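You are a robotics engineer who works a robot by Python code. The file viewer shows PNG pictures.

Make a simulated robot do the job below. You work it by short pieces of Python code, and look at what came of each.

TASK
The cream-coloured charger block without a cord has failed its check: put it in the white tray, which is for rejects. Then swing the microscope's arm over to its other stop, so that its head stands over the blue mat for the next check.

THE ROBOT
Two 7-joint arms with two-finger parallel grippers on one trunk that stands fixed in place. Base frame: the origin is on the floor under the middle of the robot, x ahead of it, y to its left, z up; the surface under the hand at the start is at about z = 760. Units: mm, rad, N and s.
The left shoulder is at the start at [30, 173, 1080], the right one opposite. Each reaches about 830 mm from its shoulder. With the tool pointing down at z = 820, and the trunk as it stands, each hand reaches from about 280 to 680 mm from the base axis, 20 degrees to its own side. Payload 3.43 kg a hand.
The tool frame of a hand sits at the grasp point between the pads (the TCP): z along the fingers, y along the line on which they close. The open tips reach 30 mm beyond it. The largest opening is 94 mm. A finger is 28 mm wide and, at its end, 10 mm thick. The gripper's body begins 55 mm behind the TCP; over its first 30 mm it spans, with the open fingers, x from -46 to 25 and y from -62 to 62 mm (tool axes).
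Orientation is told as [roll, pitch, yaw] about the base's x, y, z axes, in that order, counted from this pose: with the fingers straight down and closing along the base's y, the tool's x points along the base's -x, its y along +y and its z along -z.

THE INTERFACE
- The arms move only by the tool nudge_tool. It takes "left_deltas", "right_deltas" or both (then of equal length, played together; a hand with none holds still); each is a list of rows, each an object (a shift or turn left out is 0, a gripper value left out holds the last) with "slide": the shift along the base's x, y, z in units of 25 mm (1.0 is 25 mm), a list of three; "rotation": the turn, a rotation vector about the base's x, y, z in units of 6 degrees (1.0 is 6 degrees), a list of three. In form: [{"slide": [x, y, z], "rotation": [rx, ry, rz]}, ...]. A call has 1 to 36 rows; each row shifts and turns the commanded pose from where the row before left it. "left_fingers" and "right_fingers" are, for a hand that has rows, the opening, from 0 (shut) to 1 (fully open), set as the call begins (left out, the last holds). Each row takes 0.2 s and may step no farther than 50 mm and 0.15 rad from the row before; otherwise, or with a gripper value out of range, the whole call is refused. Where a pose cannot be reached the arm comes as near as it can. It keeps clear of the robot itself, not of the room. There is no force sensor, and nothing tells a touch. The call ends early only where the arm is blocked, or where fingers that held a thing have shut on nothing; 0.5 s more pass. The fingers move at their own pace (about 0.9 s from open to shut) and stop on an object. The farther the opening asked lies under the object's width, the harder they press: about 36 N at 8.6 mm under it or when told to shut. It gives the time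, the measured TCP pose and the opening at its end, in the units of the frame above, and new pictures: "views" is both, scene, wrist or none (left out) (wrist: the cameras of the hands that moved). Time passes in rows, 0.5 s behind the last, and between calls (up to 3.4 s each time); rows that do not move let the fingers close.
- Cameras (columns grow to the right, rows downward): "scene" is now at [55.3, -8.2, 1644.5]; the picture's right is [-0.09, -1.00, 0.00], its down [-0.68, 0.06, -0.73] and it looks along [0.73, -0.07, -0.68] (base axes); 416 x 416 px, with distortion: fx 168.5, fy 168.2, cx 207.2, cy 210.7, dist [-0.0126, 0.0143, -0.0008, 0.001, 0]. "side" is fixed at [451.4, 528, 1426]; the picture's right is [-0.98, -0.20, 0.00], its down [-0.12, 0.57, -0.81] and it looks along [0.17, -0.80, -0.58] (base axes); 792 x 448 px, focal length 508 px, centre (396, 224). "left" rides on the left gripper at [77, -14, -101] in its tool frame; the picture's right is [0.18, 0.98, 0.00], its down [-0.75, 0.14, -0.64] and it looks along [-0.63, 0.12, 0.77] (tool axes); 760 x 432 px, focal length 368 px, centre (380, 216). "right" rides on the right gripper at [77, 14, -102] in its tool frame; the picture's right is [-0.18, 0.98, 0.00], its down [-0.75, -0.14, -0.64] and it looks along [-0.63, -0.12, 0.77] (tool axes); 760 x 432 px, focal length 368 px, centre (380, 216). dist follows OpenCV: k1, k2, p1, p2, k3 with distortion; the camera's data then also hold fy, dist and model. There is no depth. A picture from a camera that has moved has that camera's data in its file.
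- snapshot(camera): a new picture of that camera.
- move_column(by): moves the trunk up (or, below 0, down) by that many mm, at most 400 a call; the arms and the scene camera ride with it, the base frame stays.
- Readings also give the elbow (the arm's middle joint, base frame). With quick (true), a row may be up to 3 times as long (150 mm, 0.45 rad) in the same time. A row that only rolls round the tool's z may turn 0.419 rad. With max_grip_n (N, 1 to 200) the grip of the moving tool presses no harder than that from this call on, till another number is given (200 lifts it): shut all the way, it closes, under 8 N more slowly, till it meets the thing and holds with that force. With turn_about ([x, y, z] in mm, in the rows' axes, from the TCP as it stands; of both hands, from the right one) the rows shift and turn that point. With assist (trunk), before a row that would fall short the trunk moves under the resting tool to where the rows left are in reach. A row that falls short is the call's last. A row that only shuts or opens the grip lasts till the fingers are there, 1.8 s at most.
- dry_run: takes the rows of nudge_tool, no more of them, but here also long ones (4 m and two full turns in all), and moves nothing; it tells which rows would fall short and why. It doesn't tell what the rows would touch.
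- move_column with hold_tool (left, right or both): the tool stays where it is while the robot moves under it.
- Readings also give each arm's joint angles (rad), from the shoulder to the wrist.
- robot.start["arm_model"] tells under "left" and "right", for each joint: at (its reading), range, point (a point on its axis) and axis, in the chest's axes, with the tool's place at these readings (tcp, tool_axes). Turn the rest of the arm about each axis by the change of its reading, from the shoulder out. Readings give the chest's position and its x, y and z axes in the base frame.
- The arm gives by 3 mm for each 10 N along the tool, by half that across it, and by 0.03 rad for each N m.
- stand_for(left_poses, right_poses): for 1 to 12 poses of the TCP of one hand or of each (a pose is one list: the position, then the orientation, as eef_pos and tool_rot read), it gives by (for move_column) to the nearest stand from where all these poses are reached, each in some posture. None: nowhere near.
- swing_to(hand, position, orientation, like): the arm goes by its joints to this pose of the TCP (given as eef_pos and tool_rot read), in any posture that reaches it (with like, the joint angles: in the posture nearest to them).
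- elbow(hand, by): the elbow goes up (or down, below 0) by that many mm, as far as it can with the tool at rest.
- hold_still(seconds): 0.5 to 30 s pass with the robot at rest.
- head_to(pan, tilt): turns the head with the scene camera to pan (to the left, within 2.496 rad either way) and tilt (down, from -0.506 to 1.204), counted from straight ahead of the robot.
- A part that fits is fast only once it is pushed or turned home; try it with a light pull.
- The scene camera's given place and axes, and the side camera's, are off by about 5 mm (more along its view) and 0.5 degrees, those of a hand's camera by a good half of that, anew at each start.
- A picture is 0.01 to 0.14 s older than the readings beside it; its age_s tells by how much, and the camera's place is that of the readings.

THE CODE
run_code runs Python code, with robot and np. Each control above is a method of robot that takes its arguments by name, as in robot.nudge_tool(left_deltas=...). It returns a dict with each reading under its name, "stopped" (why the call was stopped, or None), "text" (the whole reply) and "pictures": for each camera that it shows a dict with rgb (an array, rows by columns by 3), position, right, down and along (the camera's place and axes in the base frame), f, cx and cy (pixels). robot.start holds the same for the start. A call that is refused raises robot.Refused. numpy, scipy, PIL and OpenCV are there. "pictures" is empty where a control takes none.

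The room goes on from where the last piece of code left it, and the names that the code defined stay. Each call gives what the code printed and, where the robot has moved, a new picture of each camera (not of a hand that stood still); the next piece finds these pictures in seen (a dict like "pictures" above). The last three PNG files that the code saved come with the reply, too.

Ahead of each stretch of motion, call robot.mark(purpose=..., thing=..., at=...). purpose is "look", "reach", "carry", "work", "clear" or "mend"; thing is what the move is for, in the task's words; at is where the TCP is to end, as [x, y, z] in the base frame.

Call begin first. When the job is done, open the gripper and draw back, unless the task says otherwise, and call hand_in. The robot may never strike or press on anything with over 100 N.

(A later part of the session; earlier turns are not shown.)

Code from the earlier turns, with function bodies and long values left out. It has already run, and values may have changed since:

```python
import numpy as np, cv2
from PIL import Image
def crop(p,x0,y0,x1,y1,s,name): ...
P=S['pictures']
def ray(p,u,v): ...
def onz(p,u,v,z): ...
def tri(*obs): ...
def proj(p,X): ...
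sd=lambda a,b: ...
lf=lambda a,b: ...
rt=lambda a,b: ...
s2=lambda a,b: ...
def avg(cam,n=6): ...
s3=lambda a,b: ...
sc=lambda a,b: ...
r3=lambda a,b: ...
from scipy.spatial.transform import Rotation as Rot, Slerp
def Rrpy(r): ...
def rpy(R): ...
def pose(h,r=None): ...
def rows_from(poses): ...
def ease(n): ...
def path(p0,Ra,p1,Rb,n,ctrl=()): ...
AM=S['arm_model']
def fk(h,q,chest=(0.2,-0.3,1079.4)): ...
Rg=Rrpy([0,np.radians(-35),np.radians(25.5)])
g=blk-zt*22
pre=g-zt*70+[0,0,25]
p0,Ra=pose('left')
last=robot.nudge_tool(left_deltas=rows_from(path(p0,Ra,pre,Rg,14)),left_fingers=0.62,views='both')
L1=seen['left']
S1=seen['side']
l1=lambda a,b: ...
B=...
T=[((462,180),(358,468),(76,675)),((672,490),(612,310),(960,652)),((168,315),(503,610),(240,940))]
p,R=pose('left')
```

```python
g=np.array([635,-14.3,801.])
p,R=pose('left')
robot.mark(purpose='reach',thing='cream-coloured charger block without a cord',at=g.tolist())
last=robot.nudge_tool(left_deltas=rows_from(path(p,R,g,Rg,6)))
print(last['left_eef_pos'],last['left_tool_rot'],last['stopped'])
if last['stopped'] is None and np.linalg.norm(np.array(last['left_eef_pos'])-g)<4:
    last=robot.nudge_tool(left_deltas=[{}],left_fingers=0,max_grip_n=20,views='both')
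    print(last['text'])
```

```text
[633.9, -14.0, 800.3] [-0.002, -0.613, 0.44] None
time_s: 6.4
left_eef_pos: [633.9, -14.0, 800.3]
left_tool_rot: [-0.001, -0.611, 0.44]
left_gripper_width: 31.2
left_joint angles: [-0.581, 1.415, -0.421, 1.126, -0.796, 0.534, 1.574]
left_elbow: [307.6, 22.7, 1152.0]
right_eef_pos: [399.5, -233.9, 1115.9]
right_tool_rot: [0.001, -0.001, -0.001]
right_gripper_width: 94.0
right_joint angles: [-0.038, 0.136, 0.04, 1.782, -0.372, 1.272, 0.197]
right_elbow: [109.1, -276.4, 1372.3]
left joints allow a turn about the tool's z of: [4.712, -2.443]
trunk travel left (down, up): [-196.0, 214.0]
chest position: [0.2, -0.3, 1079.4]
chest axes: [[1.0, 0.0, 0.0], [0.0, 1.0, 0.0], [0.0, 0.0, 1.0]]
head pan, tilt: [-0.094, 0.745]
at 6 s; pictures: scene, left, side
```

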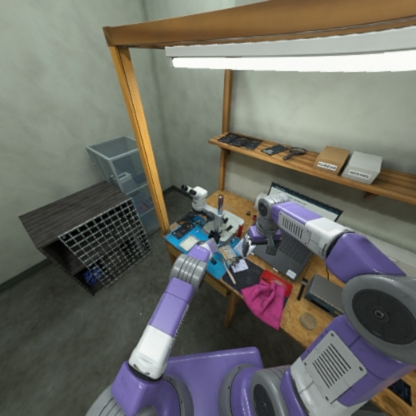

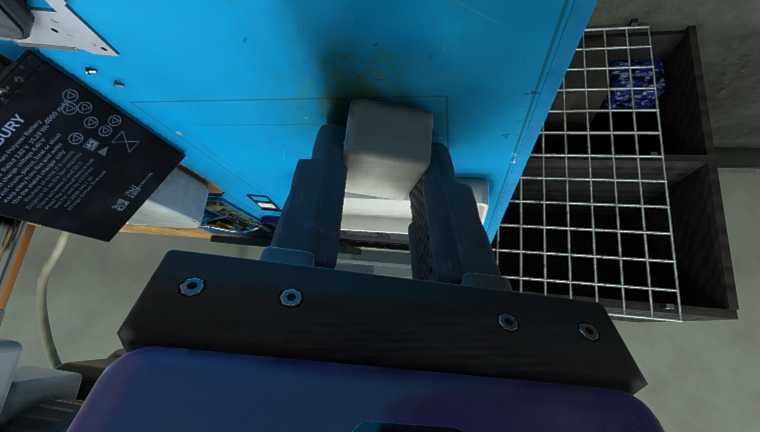

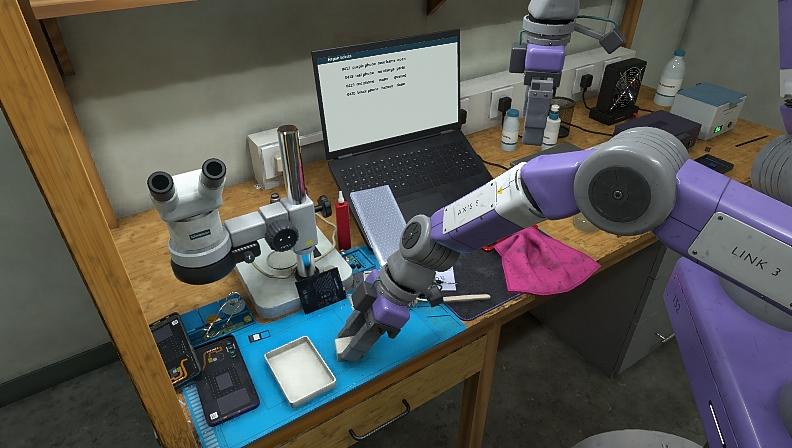

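```python
L2=seen['left']
g0,Rg0=pose('left')
d=np.array([65,55,2.5])
robot.mark(purpose='carry',thing='cream-coloured charger block into the white tray',at=(g0+d).round(0).tolist())
last=robot.nudge_tool(left_deltas=rows_from(path(g0,Rg0,g0+d,Rg0,11,ctrl=[g0+[0,0,62],g0+d+[0,0,62]])),views='both')
print(last['text'])
crop(last['pictures']['side'],240,280,400,420,6,'a.png')
```

```text
time_s: 8.9
left_eef_pos: [699.1, 40.3, 804.4]
left_tool_rot: [0.0, -0.614, 0.44]
left_gripper_width: 31.0
left_joint angles: [-0.356, 1.494, -0.319, 0.777, -0.738, 0.644, 1.276]
left_elbow: [340.2, 75.2, 1106.0]
right_eef_pos: [399.3, -234.0, 1116.1]
right_tool_rot: [0.001, -0.001, -0.001]
right_gripper_width: 94.0
right_joint angles: [-0.038, 0.136, 0.04, 1.782, -0.372, 1.272, 0.197]
right_elbow: [109.1, -276.4, 1372.3]
left joints allow a turn about the tool's z of: [4.363, -2.269]
trunk travel left (down, up): [-196.0, 214.0]
chest position: [-0.1, -0.3, 1079.5]
chest axes: [[1.0, 0.0, 0.0003], [0.0, 1.0, 0.0001], [-0.0003, -0.0001, 1.0]]
head pan, tilt: [-0.094, 0.745]
Traceback (most recent call last):
  File "code11", line 8, in <module>
    crop(last['pictures']['side'],240,280,400,420,6,'a.png')
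         ~~~~~~~~~~~~~~~~^^^^^^^^
KeyError: 'side'
at 9 s; pictures: scene, left, side
```

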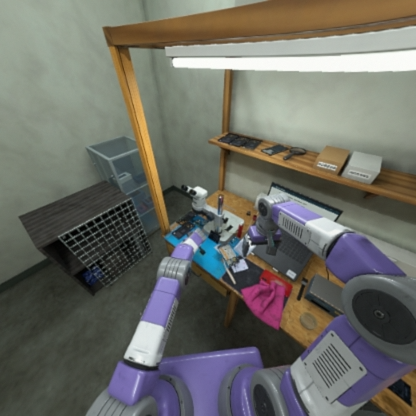

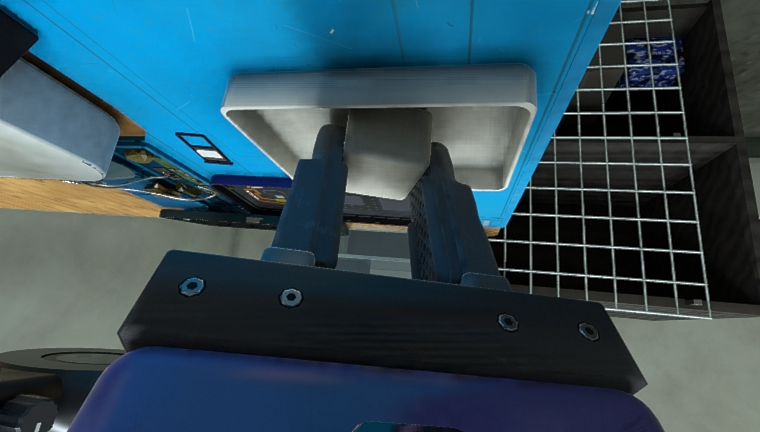

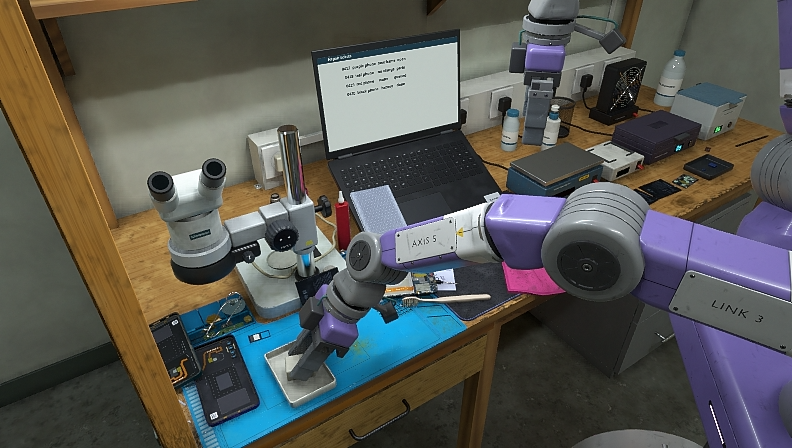

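```python
L3=seen['left']
park=np.array([470,270,1090.]);Rp=Rrpy([0,np.radians(-52),np.radians(-42)])
p,R=pose('left')
rows=rows_from(path(p,R,p+[-8,-4,45],R,3))
ps=path(p+[-8,-4,45],R,park,Rp,14,ctrl=[p+[-35,0,160]])
# one flowing path: straight up first, then round to the left
up=[(p+np.array([-8,-4,45])*s,R) for s in (0,0.2,0.55,1)]
rows=rows_from(up+ps[1:])
print(robot.dry_run(left_deltas=rows)['text'],max(np.linalg.norm(r['slide'])*25 for r in rows),max(np.linalg.norm(r['rotation'])*np.radians(6) for r in rows))
robot.mark(purpose='clear',thing='cream-coloured charger block in the white tray',at=park.tolist())
last=robot.nudge_tool(left_deltas=[{}],left_fingers=0.52)
print(last['left_gripper_width'],last['left_eef_pos'])
if last['left_gripper_width']>42:
    last=robot.nudge_tool(left_deltas=rows)
    print(last['text'])
```

```text
every row is in reach 43.844575440823455 0.11347562753742244
49.2 [698.4, 40.7, 803.0]
time_s: 14.1
left_eef_pos: [470.0, 270.2, 1087.4]
left_tool_rot: [0.004, -0.906, -0.733]
left_gripper_width: 49.2
left_joint angles: [-0.099, 0.152, -0.579, 1.974, -2.19, -0.794, 1.223]
left_elbow: [110.0, 291.0, 1371.2]
right_eef_pos: [399.5, -234.0, 1115.9]
right_tool_rot: [0.001, -0.001, -0.001]
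right_gripper_width: 94.0
right_joint angles: [-0.037, 0.136, 0.04, 1.784, -0.372, 1.269, 0.197]
right_elbow: [109.1, -276.4, 1372.3]
left joints allow a turn about the tool's z of: [4.189, -1.745]
trunk travel left (down, up): [-196.0, 214.0]
chest position: [0.4, 0.0, 1079.7]
chest axes: [[1.0, 0.0, -0.0001], [0.0, 1.0, 0.0], [0.0001, 0.0, 1.0]]
head pan, tilt: [-0.094, 0.745]
at 14 s; pictures: scene, left, side
```

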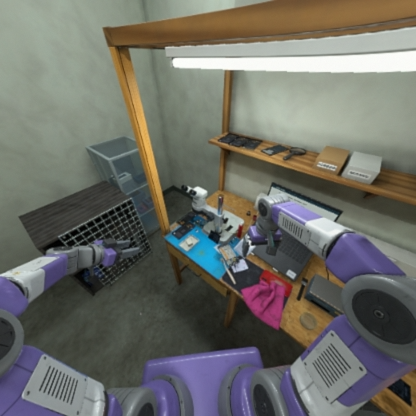

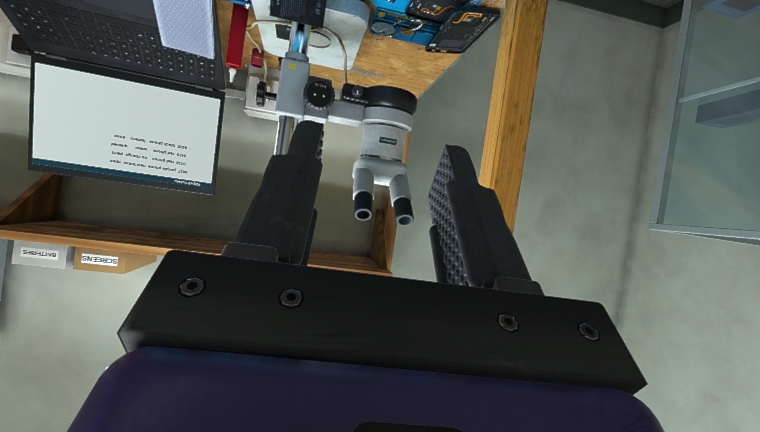

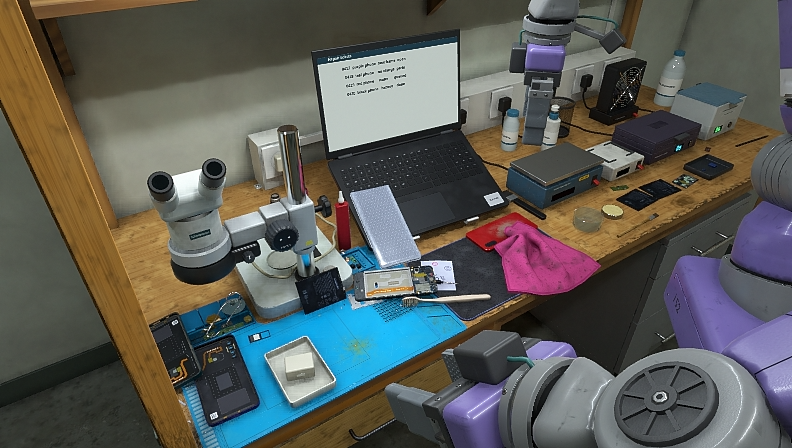

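```python
L4=avg('left');S4=avg('side');C4=avg('scene')
crop(L4,250,10,440,235,5,'a.png')
crop(L4,340,130,430,230,10,'b.png')
crop(S4,140,150,240,240,10,'c.png')
```

```text
at 14 s; pictures: a.png, b.png, c.png
```

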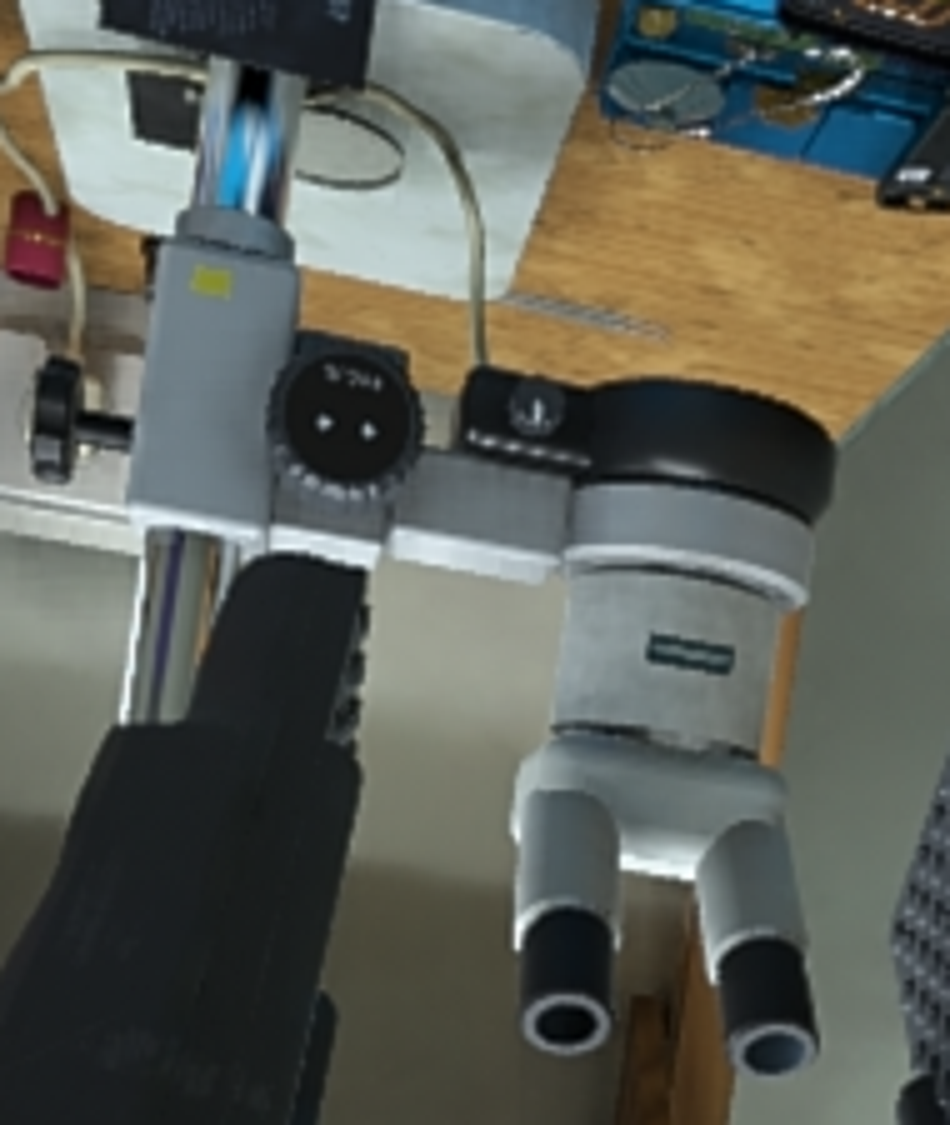

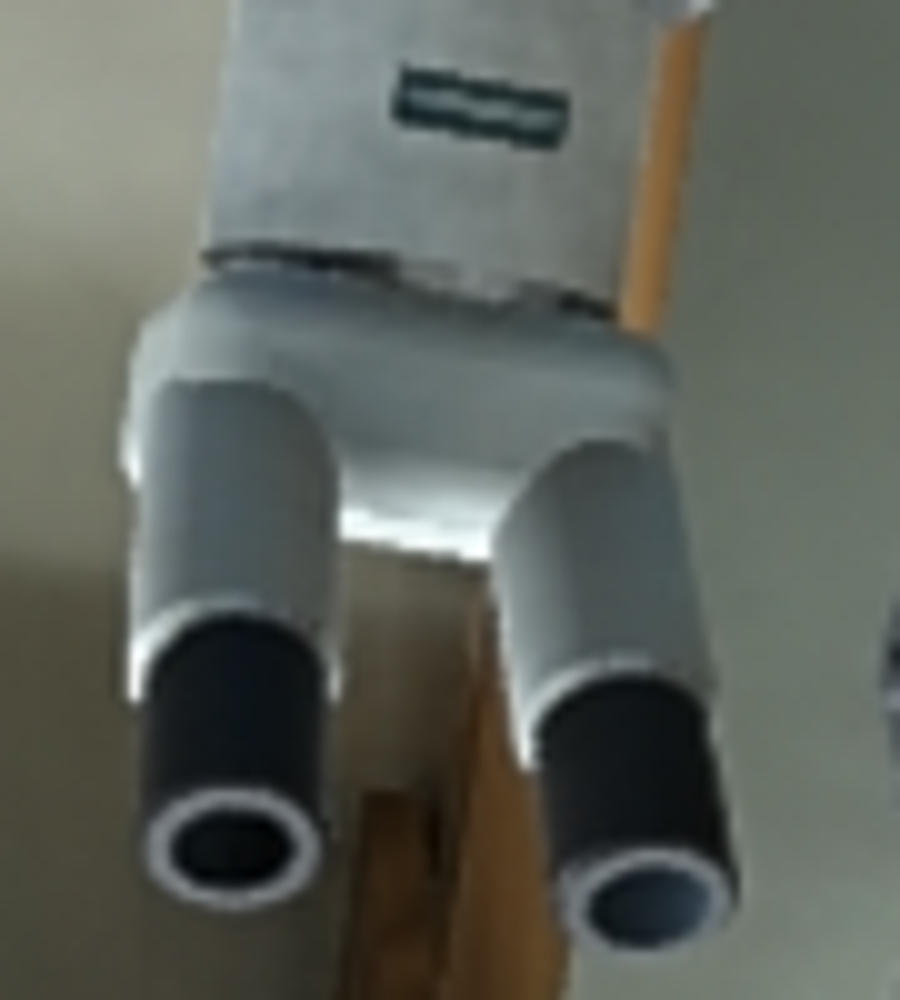

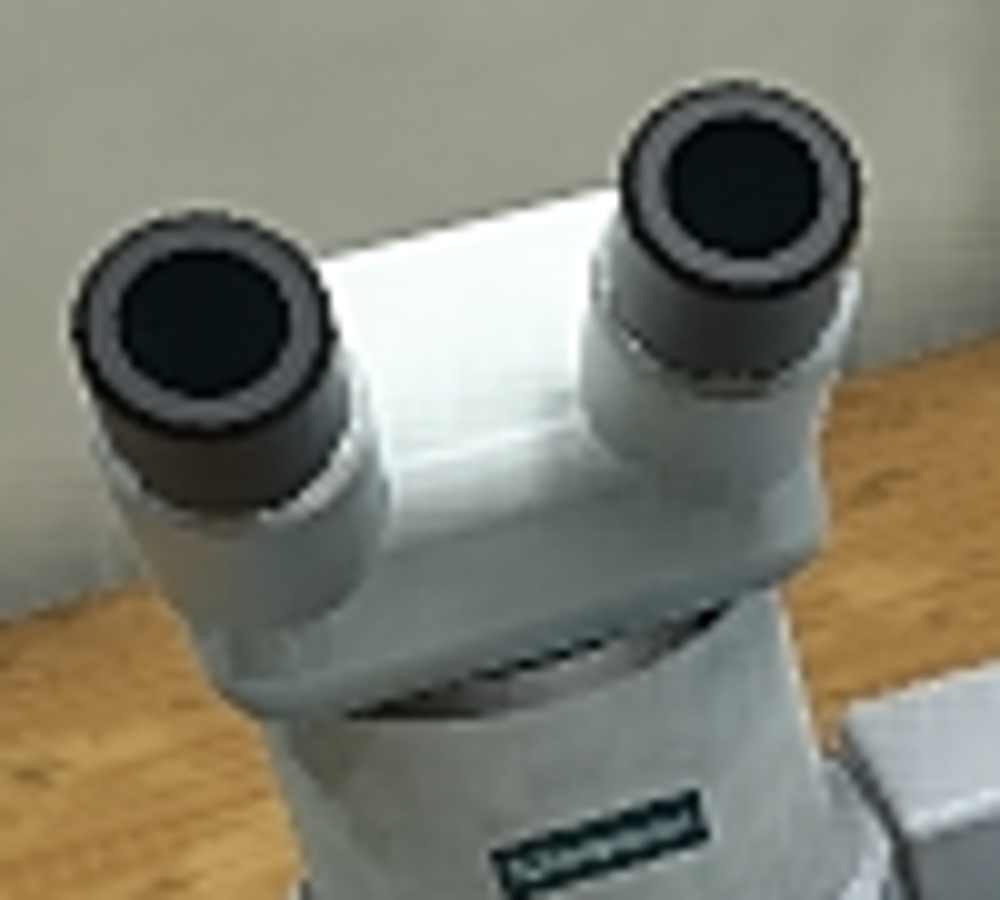

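```python
from scipy.optimize import least_squares
for k in P: P[k]['cam']=k
for q in (L1,L2,L3,L4): q['cam']='left'
for q in (S1,S4): q['cam']='side'
C4['cam']='scene'
la=lambda a,b:(L4,250+a/5,10+b/5)
lb=lambda a,b:(L4,340+a/10,130+b/10)
s4=lambda a,b:(S4,140+a/10,150+b/10)
sc8=lambda a,b:(P['scene'],160+a/8,170+b/8)
OBS={}
for i,(s,l,m) in enumerate(B): OBS['b%d'%i]=[sd(*s),lf(*l),l1(*m)]
for i,(s,l,m) in enumerate(T): OBS['t%d'%i]=[sd(*s),lf(*l),l1(*m)]
OBS['t1'].append(rt(347,186))
OBS['t3']=[sd(358,652),lf(750,468),rt(523,328)]
OBS['mark']=[sd(910,338),lf(415,150),l1(744,38),(L2,447,96.5)]
OBS['sim']=[sd(115,190),lf(378,640),sc(323,672),(L3,207,153)]
OBS['blk']=[sd(765,233),lf(385,285),sc(345,888)]
OBS['bat0']=[s3(828,862),r3(826,515),la(366,90),(L1,171,142),(L2,109,242)]
OBS['bat1']=[s3(1037,787),r3(597,385),la(98,28),(L1,54,61)]
OBS['bat2']=[s3(877,1022),r3(865,318),(L1,229,79),(L2,185,154)]
OBS['bat3']=[s3(1082,940),r3(648,172)]
OBS['eyeR']=[s4(742,186),lb(233,848),sc(270,205)]
OBS['eyeL']=[s4(203,322),lb(648,900),sc(165,148)]
OBS['label']=[s4(600,845),lb(480,107),sc(300,328)]
OBS['yellow']=[s3(897,663),la(211,282),(L1,74,213)]
OBS['dotA']=[s3(755,650),la(369,431)]
OBS['dotB']=[s3(796,636),la(324,421)]
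OBS['dim']=[s3(598,738),la(536,411)]
OBS['posttop']=[s3(790,95),sc(610,255)]
OBS['postfoot']=[s3(885,815),r3(620,478)]
OBS['red']=[s3(1053,408),(P['left'],380/5,130+485/5)]
cams=['side','scene','left','right']
def adj(p,x):
    i=cams.index(p['cam']);t=x[6*i:6*i+3];w=x[6*i+3:6*i+6]
    M=np.array([p['right'],p['down'],p['along']]).T
    M2=M@Rot.from_rotvec(w).as_matrix()
    q=dict(p);q['position']=p['position']+M@t;q['right'],q['down'],q['along']=M2.T;return q
pp,RR=np.array([596.2,-31.2,882.4]),Rrpy([0.002,-0.607,0.445])
KN=[(pp+RR@[0,39,30],(S1,320+275/5,160+833/5),1.5),(pp+RR@[0,-29,30],(S1,320+238/5,160+680/5),1.5)]
def BA():
    names=list(OBS);x0=np.r_[np.zeros(24),np.concatenate([tri(*OBS[n])[0] for n in names])]
    sig=np.r_[[4,4,7],[.007]*3,[4,4,7],[.007]*3,[2,2,3],[.005]*3,[2,2,3],[.005]*3]
    def res(x):
        r=[x[:24]/sig];c={}
        def A_(p):
            if id(p) not in c:c[id(p)]=adj(p,x)
            return c[id(p)]
        for j,n in enumerate(names):
            X=x[24+3*j:27+3*j]
            for p,u,v in OBS[n]:
                dist=np.linalg.norm(X-p['position'])
                s=np.hypot(0.5,(1.0 if p['cam'] in('left','right') else 0.5)*p['f']/dist)
                r.append((proj(A_(p),X)-[u,v])/s)
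        for X,(p,u,v),s in KN: r.append((proj(A_(p),X)-[u,v])/s)
        return np.concatenate(r)
    o=least_squares(res,x0,loss='soft_l1',x_scale='jac')
    return o.x[:24],{n:o.x[24+3*j:27+3*j] for j,n in enumerate(names)},np.sqrt(np.mean(o.fun**2))
cx_,PT,rms=BA()
np.set_printoptions(suppress=True,precision=3)
print(cx_.reshape(4,6),rms)
for n in PT: print(n,PT[n].round(1))
```

```text
[[-0.452 -0.403  1.891  0.003 -0.004 -0.001]
 [-1.465 -1.463 -7.794  0.003 -0.001 -0.003]
 [ 1.846  0.196 -9.233  0.003  0.001 -0.002]
 [-0.302  0.047 -1.717 -0.    -0.     0.002]] 0.454160508692628
b0 [670.9 -14.7 788.3]
b1 [632.3 -32.8 788.6]
b2 [618.5  -5.4 788.7]
b3 [656.8  13.7 788.5]
t0 [722.2 -16.6 781.1]
t1 [646.1  58.4 780. ]
t2 [774.7  35.7 781. ]
t3 [698.7 110.5 778.6]
mark [609.9  -6.2 764.3]
sim [811.1  -9.5 765.3]
blk [644.9 -10.2 787.6]
bat0 [768.  -98.2 819.7]
bat1 [ 708.5 -155.1  819.6]
bat2 [746.8 -75.  767.8]
bat3 [ 687.1 -131.7  767.2]
eyeR [ 803.4    8.6 1103.9]
eyeL [ 852.3   53.6 1103.4]
label [863.3  -7.1 977.3]
yellow [ 747.7 -133.5  885.4]
dotA [771.5 -77.9 928.9]
dotB [761.6 -88.2 928.5]
dim [815.4 -47.8 909.2]
posttop [ 765.4 -146.8 1092.9]
postfoot [ 766.  -147.4  800.2]
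red [ 734.4 -279.   904.5]
at 14 s; pictures: none, as the robot has not moved
```

```python
OBS['eyeR'][2]=sc(255,195);OBS['eyeL'][2]=sc(155,140)
cx_,PT,rms=BA()
print(cx_.reshape(4,6),rms)
for n in ['eyeR','eyeL','label','posttop','postfoot','yellow','bat0','bat2','mark','sim']: print(n,PT[n].round(1),[(proj(adj(p,cx_),PT[n])-[u,v]).round(1) for p,u,v in OBS[n]])
def circ(c,ax,r,n=40):
    ax=np.array(ax,float)/np.linalg.norm(ax);a=np.cross(ax,[0.3,0.9,0.1]);a/=np.linalg.norm(a);b=np.cross(ax,a)
    return [np.array(c)+r*(a*np.cos(t)+b*np.sin(t)) for t in np.linspace(0,2*np.pi,n)]
def overlay(p,box,s,curves,name):
    x0,y0,x1,y1=box;q=adj(p,cx_)
    im=np.array(Image.fromarray(p['rgb'][y0:y1,x0:x1]).resize(((x1-x0)*s,(y1-y0)*s),Image.BICUBIC))
    for c in curves:
        if min((X-q['position'])@q['along'] for X in c)<10: continue
        pts=np.array([(proj(q,X)-[x0,y0])*s for X in c]).round().astype(np.int32)
        cv2.polylines(im,[pts],False,(255,40,40),1,cv2.LINE_AA)
    Image.fromarray(im).save(name)
Z=np.array([0,0,1.])
post=np.r_[(PT['posttop'][:2]+PT['postfoot'][:2])/2,0]
er=PT['eyeL']-PT['eyeR'];er[2]=0;er/=np.linalg.norm(er);et=np.cross(Z,er)
print(np.degrees(np.arctan2(er[1],er[0])),[((PT[n]-post)@er,(PT[n]-post)@et) for n in('eyeR','eyeL','label','yellow','dotA','dotB')])
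def model(th=0,el=45):
    ax=et*np.cos(np.radians(el))+Z*np.sin(np.radians(el));cs=[]
    for n in('eyeR','eyeL'):
        cs+=[circ(PT[n],ax,15),circ(PT[n]-ax*35,ax,17),circ(PT[n]-ax*80,ax,17)]
    hc=post+er*(((PT['eyeR']+PT['eyeL'])/2-post)@er)
    cs+=[circ(hc+Z*950,Z,46),circ(hc+Z*1008,Z,38)]
    Rz=Rot.from_rotvec(Z*np.radians(th)).as_matrix()
    cs=[[post+Rz@(X-post) for X in c] for c in cs]
    cs+=[circ(post+Z*z,Z,15.5) for z in(805,835,862,960,1010,1092)]
    return cs
overlay(L4,(250,10,440,235),5,model(),'a.png')
overlay(S4,(130,110,350,330),5,model(),'b.png')
overlay(L1,(0,40,200,432),3,model(),'c.png')
```

```text
[[-0.582 -0.173  2.126  0.004 -0.004 -0.001]
 [-0.566 -0.653 -1.823  0.002 -0.001 -0.001]
 [ 1.824  0.302 -9.287  0.003  0.001 -0.002]
 [-0.305  0.068 -1.758 -0.    -0.     0.002]] 0.429559584981456
eyeR [ 802.7    9.6 1104.5] [array([-0.1, -0.1]), array([-0.1, -0.1]), array([-0.1,  0.2])]
eyeL [ 851.7   54.2 1103.8] [array([-0.1,  0. ]), array([-0.1,  0.1]), array([0.1, 0.2])]
label [863.5  -7.5 977. ] [array([ 0.1, -0.1]), array([ 0.2, -0.1]), array([-0. , -0.2])]
posttop [ 766.  -148.2 1092. ] [array([0.1, 0.1]), array([ 0. , -0.6])]
postfoot [ 766.  -147.4  800.3] [array([0.2, 0.3]), array([-0.1,  0.9])]
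yellow [ 747.7 -133.5  885.5] [array([0. , 0.1]), array([ 0.2, -0.2]), array([-0.3,  0.4])]
bat0 [768.  -98.2 819.8] [array([-0.2,  0.2]), array([-0.2,  0.3]), array([-0.5, -0.1]), array([ 0.1, -0.5]), array([0.1, 0.9])]
bat2 [746.8 -75.  767.9] [array([-0.2,  0.2]), array([-0.2, -0.7]), array([-0.7, -0.5]), array([0.3, 2.8])]
mark [610.   -6.2 764.4] [array([-0.1, -0.1]), array([ 0.3, -0.3]), array([-0. ,  0.2]), array([-0.3, -0.3])]
sim [811.   -9.5 765.4] [array([-0. , -0.1]), array([-0.1, -0. ]), array([ 0.2, -0.2]), array([ 0.6, -0.2])]
42.322364273957724 [(np.float64(133.0770181828944), np.float64(91.6299657071653)), (np.float64(199.36057610691915), np.float64(91.62996570716528)), (np.float64(166.55042213635303), np.float64(38.01285485155079)), (np.float64(-3.9337069777204947), np.float64(22.841032598718844)), (np.float64(51.161317909585904), np.float64(48.076766479162316)), (np.float64(36.92362624341179), np.float64(47.14685941457455))]
at 14 s; pictures: a.png, b.png, c.png
```

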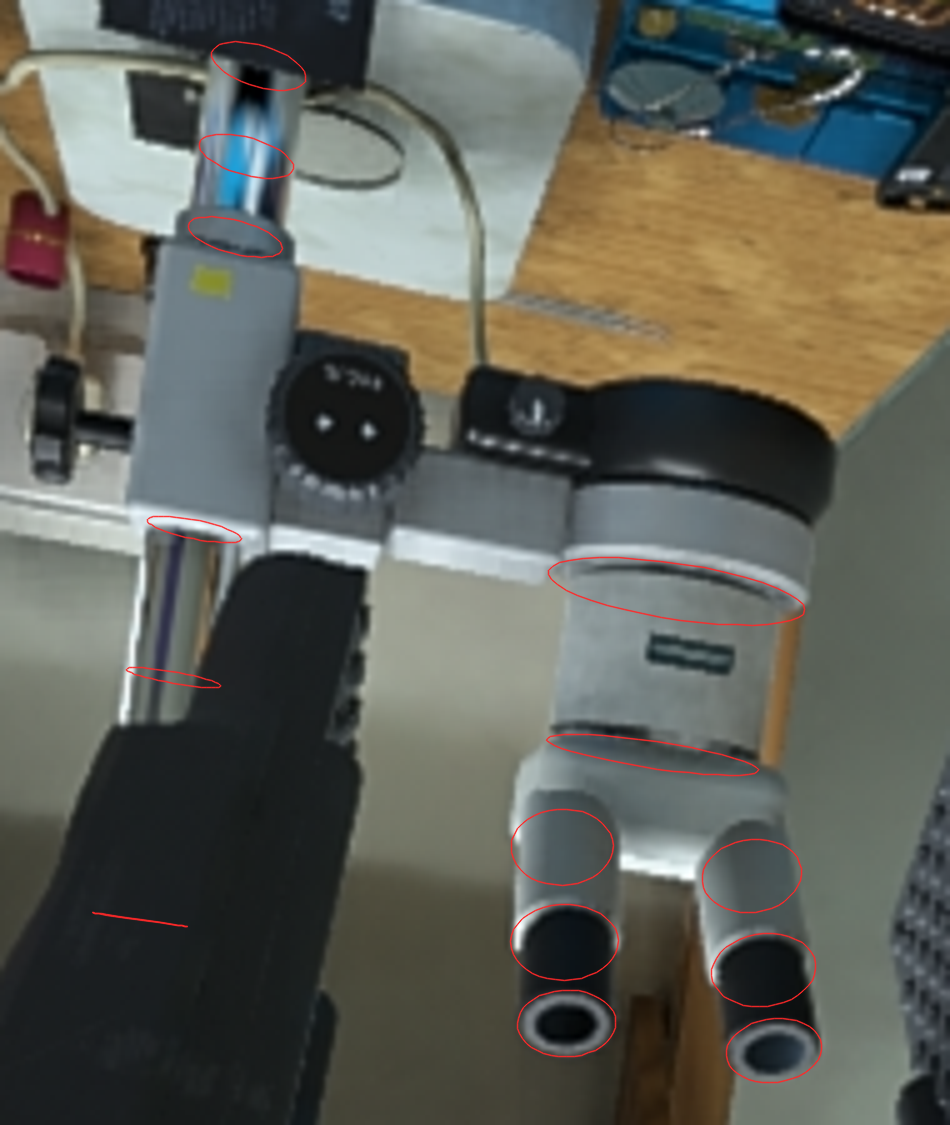

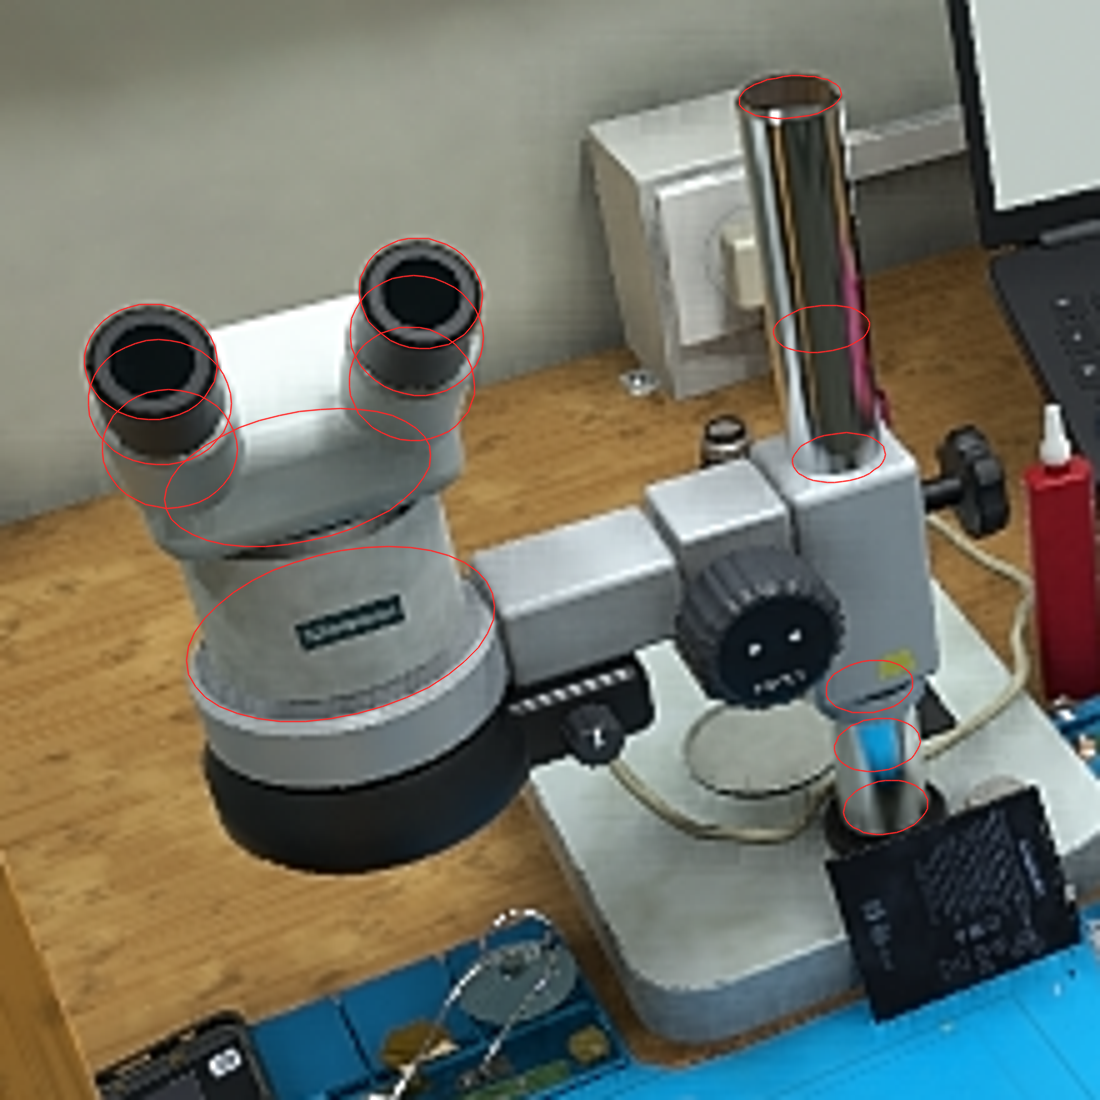

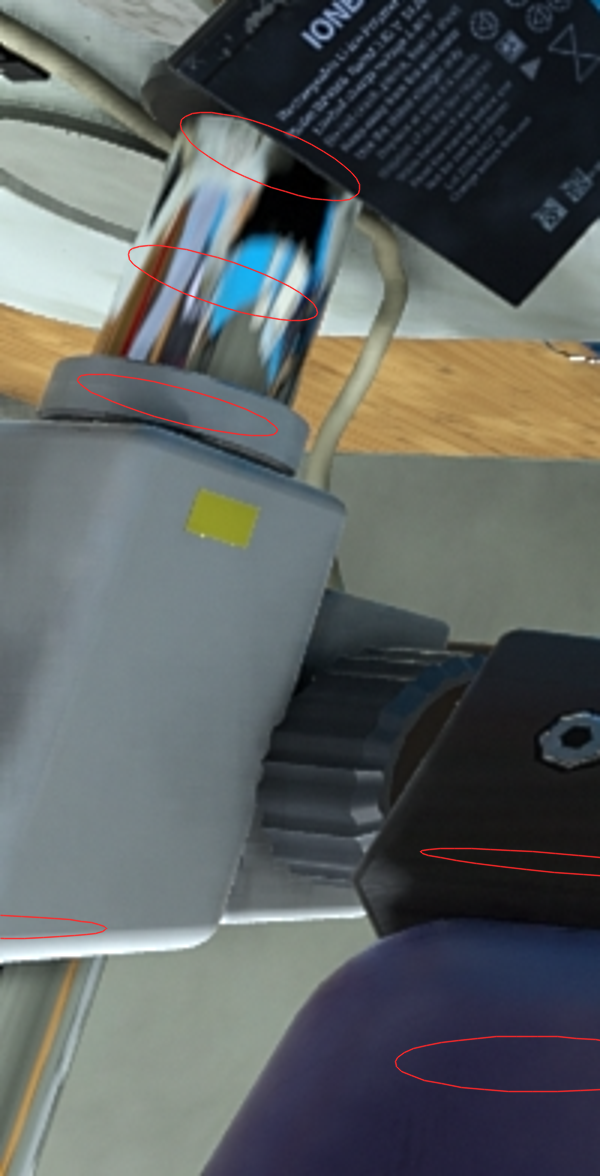

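```python
post=np.array([766.7,-147.0,0])
ax=(et+Z)/np.sqrt(2)
def grasp(yaw=-8,s=52,short=11,pitch=0):
    c=PT['eyeR']-ax*s
    z=np.array([np.cos(np.radians(yaw))*np.cos(np.radians(pitch)),np.sin(np.radians(yaw))*np.cos(np.radians(pitch)),-np.sin(np.radians(pitch))])
    y=np.cross(ax,z);y/=np.linalg.norm(y)
    if y[1]<0:y=-y
    return c-z*short,np.array([np.cross(y,z),y,z]).T
def swung(p,R,th):
    Rz=Rot.from_rotvec(Z*np.radians(th)).as_matrix();return post+Rz@(p-post),Rz@R
def ik(h,p,R,q0,w=1.0):
    lo,hi=np.array(AM[h]['range']).T;q0=np.clip(q0,lo+1e-3,hi-1e-3)
    def f(q):
        a,b,_=fk(h,q);return np.r_[a-p,200*Rot.from_matrix(b@R.T).as_rotvec(),w*(q-q0)]
    o=least_squares(f,q0,bounds=(lo,hi));return o.x,np.linalg.norm(o.fun[:6])
G,RG=grasp();preG=G-RG[:,2]*85
print(G,rpy(RG),preG)
qn=np.array(last['right_joint angles'])
for seed in ([0.3,0.9,0,1.2,1.0,-0.7,-0.5],[0.3,0.9,0,1.2,-1.0,-0.7,0.5],[-0.3,0.9,0,1.2,-1.0,-0.7,0.5],qn):
    q,e=ik('right',preG,RG,np.array(seed,float));print('pre',q,round(e,2),fk('right',q)[2][3])
    for k in (0.33,0.66,1): q,e=ik('right',preG+(G-preG)*k,RG,q)
    for th in range(0,111,5):
        q,e=ik('right',*swung(G,RG,th),q)
        if th%20==0 or th==90:print('  ',th,q,round(e,1),fk('right',q)[2][3].round(0))
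p,R=pose('right')
ps=path(p,R,preG,RG,14)+path(preG,RG,G,RG,3)[1:]+[swung(G,RG,t) for t in range(6,109,6)]
print(robot.dry_run(right_deltas=rows_from(ps))['text'])
```

```text
[ 816.56   -16.083 1067.69 ] [-1.571 -1.003  1.431] [ 732.387   -4.253 1067.69 ]
pre [-0.442  1.104 -0.157  1.297  0.654 -0.917 -1.217] 0.0 [ 307.06   -95.504 1229.153]
   0 [-0.324  1.401 -0.134  0.615  0.834 -0.605 -1.528] 0.0 [ 339.  -88. 1132.]
   20 [-0.193  1.095  0.025  1.198  0.014 -0.65  -0.945] 0.0 [ 327. -158. 1209.]
   40 [ 0.05   0.965  0.216  1.405 -0.724 -0.639 -0.529] 0.0 [ 315. -233. 1223.]
   60 [ 0.166  0.92   0.182  1.385 -1.436 -0.823  0.045] 0.0 [ 305. -268. 1223.]
   80 [ 0.206  0.99   0.07   1.133 -1.83  -1.232  0.407] 0.0 [ 313. -277. 1198.]
   90 [ 0.226  1.092  0.041  0.884 -1.946 -1.475  0.556] 0.0 [ 325. -276. 1166.]
   100 [ 0.242  1.391  0.039  0.238 -1.984 -1.801  0.865] 0.6 [ 345. -253. 1075.]
pre [-0.389  1.099 -0.067  1.298  0.62  -0.947 -1.268] 0.03 [ 311.666 -107.301 1226.232]
   0 [-0.299  1.398 -0.049  0.615  0.78  -0.624 -1.56 ] 0.0 [ 340.  -93. 1131.]
   20 [-0.152  1.097  0.099  1.198  0.011 -0.651 -1.008] 0.0 [ 329. -167. 1205.]
   40 [ 0.106  0.978  0.307  1.405 -0.728 -0.604 -0.595] 0.0 [ 316. -244. 1216.]
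   60 [ 0.222  0.931  0.274  1.385 -1.486 -0.774  0.038] 0.0 [ 304. -279. 1217.]
   80 [ 0.245  0.993  0.147  1.133 -1.888 -1.198  0.418] 0.0 [ 312. -285. 1195.]
   90 [ 0.256  1.094  0.114  0.884 -2.006 -1.448  0.567] 0.0 [ 324. -282. 1164.]
   100 [ 0.25   1.391  0.106  0.238 -2.049 -1.794  0.869] 0.6 [ 345. -253. 1075.]
pre [-0.51   1.117 -0.275  1.298  0.695 -0.875 -1.149] 0.03 [ 300.88   -79.8   1231.408]
   0 [-0.356  1.407 -0.243  0.615  0.904 -0.579 -1.489] 0.0 [ 337.  -82. 1133.]
   20 [-0.243  1.096 -0.068  1.198  0.018 -0.65  -0.864] 0.0 [ 325. -147. 1213.]
   40 [-0.02   0.956  0.102  1.405 -0.716 -0.68  -0.452] 0.0 [ 314. -219. 1230.]
   60 [ 0.096  0.913  0.068  1.385 -1.377 -0.882  0.058] 0.0 [ 306. -255. 1230.]
   80 [ 0.155  0.989 -0.028  1.133 -1.759 -1.277  0.396] 0.0 [ 315. -267. 1202.]
   90 [ 0.188  1.092 -0.052  0.884 -1.872 -1.509  0.543] 0.0 [ 327. -269. 1169.]
   100 [ 0.232  1.391 -0.046  0.238 -1.902 -1.811  0.861] 0.6 [ 345. -253. 1075.]
pre [-0.259  1.104  0.154  1.297 -2.607  1.015  1.747] 0.03 [ 322.294 -134.742 1214.882]
   0 [-0.239  1.402  0.159  0.615 -2.492  0.666  1.5  ] 0.0 [ 343. -104. 1126.]
   20 [-0.708  1.391 -1.011  1.17  -2.862  0.604  3.002] 19.0 [ 293.  -13. 1180.]
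   40 [-0.788  1.385 -0.99   1.426 -2.862  0.952  3.002] 82.8 [ 277.    6. 1188.]
   60 [-0.798  1.452 -1.017  1.588 -2.862  1.326  3.002] 147.0 [ 277.   16. 1170.]
   80 [-0.622  1.687 -1.227  1.468 -2.862  1.777  3.002] 207.0 [ 309.   -8. 1088.]
   90 [ 0.221  1.72  -1.924  0.035 -2.862  1.665  3.002] 208.8 [ 336. -258. 1011.]
   100 [ 0.265  1.641 -2.152  0.035 -2.862  1.847  3.002] 213.6 [ 334. -279. 1038.]
right hand would fall short: row 34, 35 (row 34: the arm is stretched; short by 5.0 mm and 0.035 rad; no clear posture reaches the last pose from here; it does with the tool turned by [0.279, 0.052, -0.436] rad about the base axes; with assist the robot looks for a place from which the rows are in reach)
at 14 s; pictures: scene, side
```

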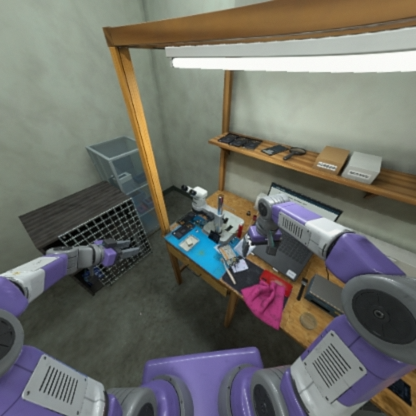

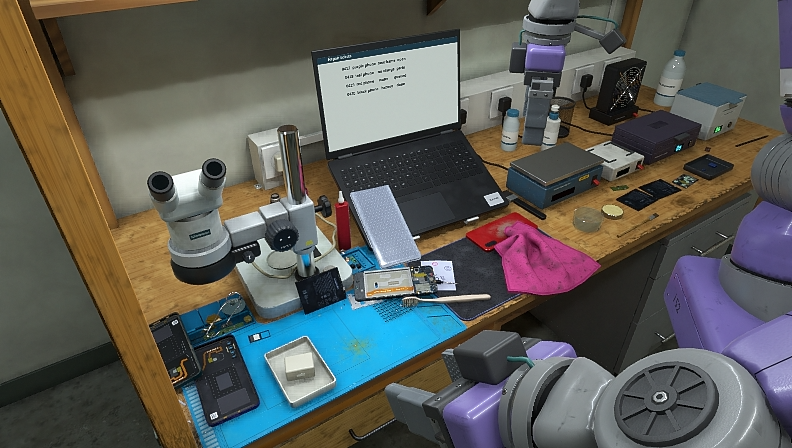

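```python
qp,e=ik('right',preG,RG,np.array([-0.3,1.1,0.05,1.3,0.58,-0.98,-1.3]));print(qp,e)
for s in np.linspace(0,1,11):
    a,b,pts=fk('right',qn+(qp-qn)*s);print(round(s,1),a.round(0),'tip',(a+b[:,2]*30).round(0),'dpost',round(np.linalg.norm((a+b[:,2]*30-post)[:2])),'deye',round(np.linalg.norm(a+b[:,2]*30-PT['eyeR'])),'wrist',pts[5].round(0))
```

```text
[-0.324  1.098  0.045  1.297  0.578 -0.983 -1.331] 0.0002844958480580763
0.0 [ 400. -233. 1115.] tip [ 400. -233. 1085.] dpost 376 deye 470 wrist [ 400. -233. 1320.]
0.1 [ 459. -186. 1102.] tip [ 464. -182. 1073.] dpost 305 deye 390 wrist [ 425. -213. 1303.]
0.2 [ 514. -140. 1096.] tip [ 524. -133. 1069.] dpost 243 deye 315 wrist [ 448. -192. 1284.]
0.3 [ 565.  -98. 1095.] tip [ 579.  -88. 1071.] dpost 197 deye 246 wrist [ 469. -168. 1262.]
0.4 [ 611.  -62. 1097.] tip [ 629.  -50. 1076.] dpost 169 deye 186 wrist [ 487. -143. 1239.]
0.5 [ 651.  -33. 1100.] tip [ 672.  -21. 1083.] dpost 158 deye 136 wrist [ 503. -116. 1215.]
0.6 [ 684.  -13. 1101.] tip [ 709.   -2. 1088.] dpost 156 deye 96 wrist [ 515.  -89. 1188.]
0.7 [ 710.   -1. 1099.] tip [ 737.    8. 1090.] dpost 157 deye 67 wrist [ 524.  -61. 1160.]
0.8 [ 727.    3. 1093.] tip [ 757.    8. 1088.] dpost 156 deye 49 wrist [ 529.  -32. 1130.]
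0.9 [ 735.    2. 1083.] tip [ 765.    2. 1080.] dpost 149 deye 45 wrist [ 531.   -4. 1100.]
1.0 [ 732.   -4. 1068.] tip [ 762.   -8. 1068.] dpost 139 deye 58 wrist [ 529.   24. 1068.]
at 14 s; pictures: none, as the robot has not moved
```

```python
preG=G-RG[:,2]*135
qp,e=ik('right',preG,RG,np.array([-0.35,1.0,0.1,1.5,0.55,-1.1,-1.3]));print(qp,e)
print(min(np.linalg.norm(a+b[:,2]*30-PT['eyeR']) for a,b,_ in [fk('right',qn+(qp-qn)*s) for s in np.linspace(0,1,41)]))
robot.mark(purpose='reach',thing="microscope's head",at=G.round(0).tolist())
last=robot.swing_to(hand='right',position=preG.tolist(),orientation=rpy(RG).tolist(),like=qp.tolist())
print(last['text'])
```

```text
[-0.336  1.002  0.09   1.543  0.567 -1.138 -1.29 ] 0.00036142521823398147
86.38811167080105
time_s: 17.7
left_eef_pos: [470.5, 270.6, 1087.9]
left_tool_rot: [0.005, -0.906, -0.733]
left_gripper_width: 49.2
left_joint angles: [-0.101, 0.15, -0.581, 1.97, -2.194, -0.794, 1.227]
left_elbow: [110.0, 291.0, 1371.2]
right_eef_pos: [682.8, 2.2, 1068.1]
right_tool_rot: [-1.564, -1.0, 1.427]
right_gripper_width: 94.0
right_joint angles: [-0.353, 1.0, 0.065, 1.541, 0.579, -1.124, -1.281]
right_elbow: [300.2, -124.7, 1252.2]
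trunk travel left (down, up): [-196.0, 214.0]
chest position: [-1.1, 0.6, 1079.8]
chest axes: [[1.0, 0.0, -0.0001], [0.0, 1.0, 0.0], [0.0001, 0.0, 1.0]]
head pan, tilt: [-0.094, 0.745]
at 18 s; pictures: scene, right, side
```

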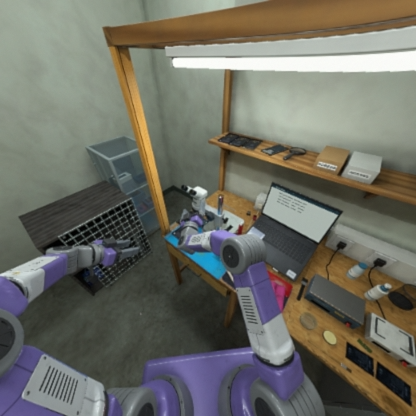

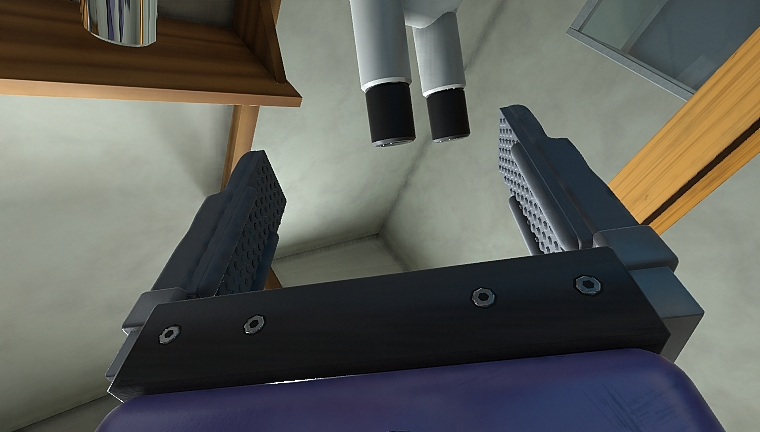

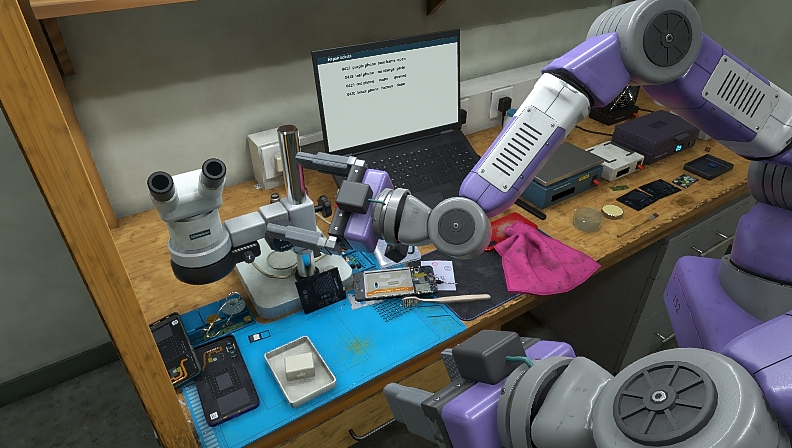

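```python
R5=avg('right');R5['cam']='right';S5=avg('side');S5['cam']='side';L5=avg('left');L5['cam']='left'
def fingers(p,R,w):
    cs=[]
    for sy in(-1,1):
        cs.append([p+R@[x,sy*(w/2+t),30] for x,t in[(-14,0),(14,0),(14,10),(-14,10),(-14,0)]])
        cs.append([p+R@[x,sy*w/2,z] for x,z in[(-14,30),(-14,-45),(14,-45),(14,30)]])
    return cs
p,R=pose('right')
overlay(R5,(60,0,580,200),2,model()+fingers(p,R,94),'a.png')
overlay(R5,(330,0,530,170),6,model()+fingers(p,R,94),'b.png')
overlay(S5,(250,130,400,280),7,fingers(p,R,94),'c.png')
```

```text
at 18 s; pictures: a.png, b.png, c.png
```

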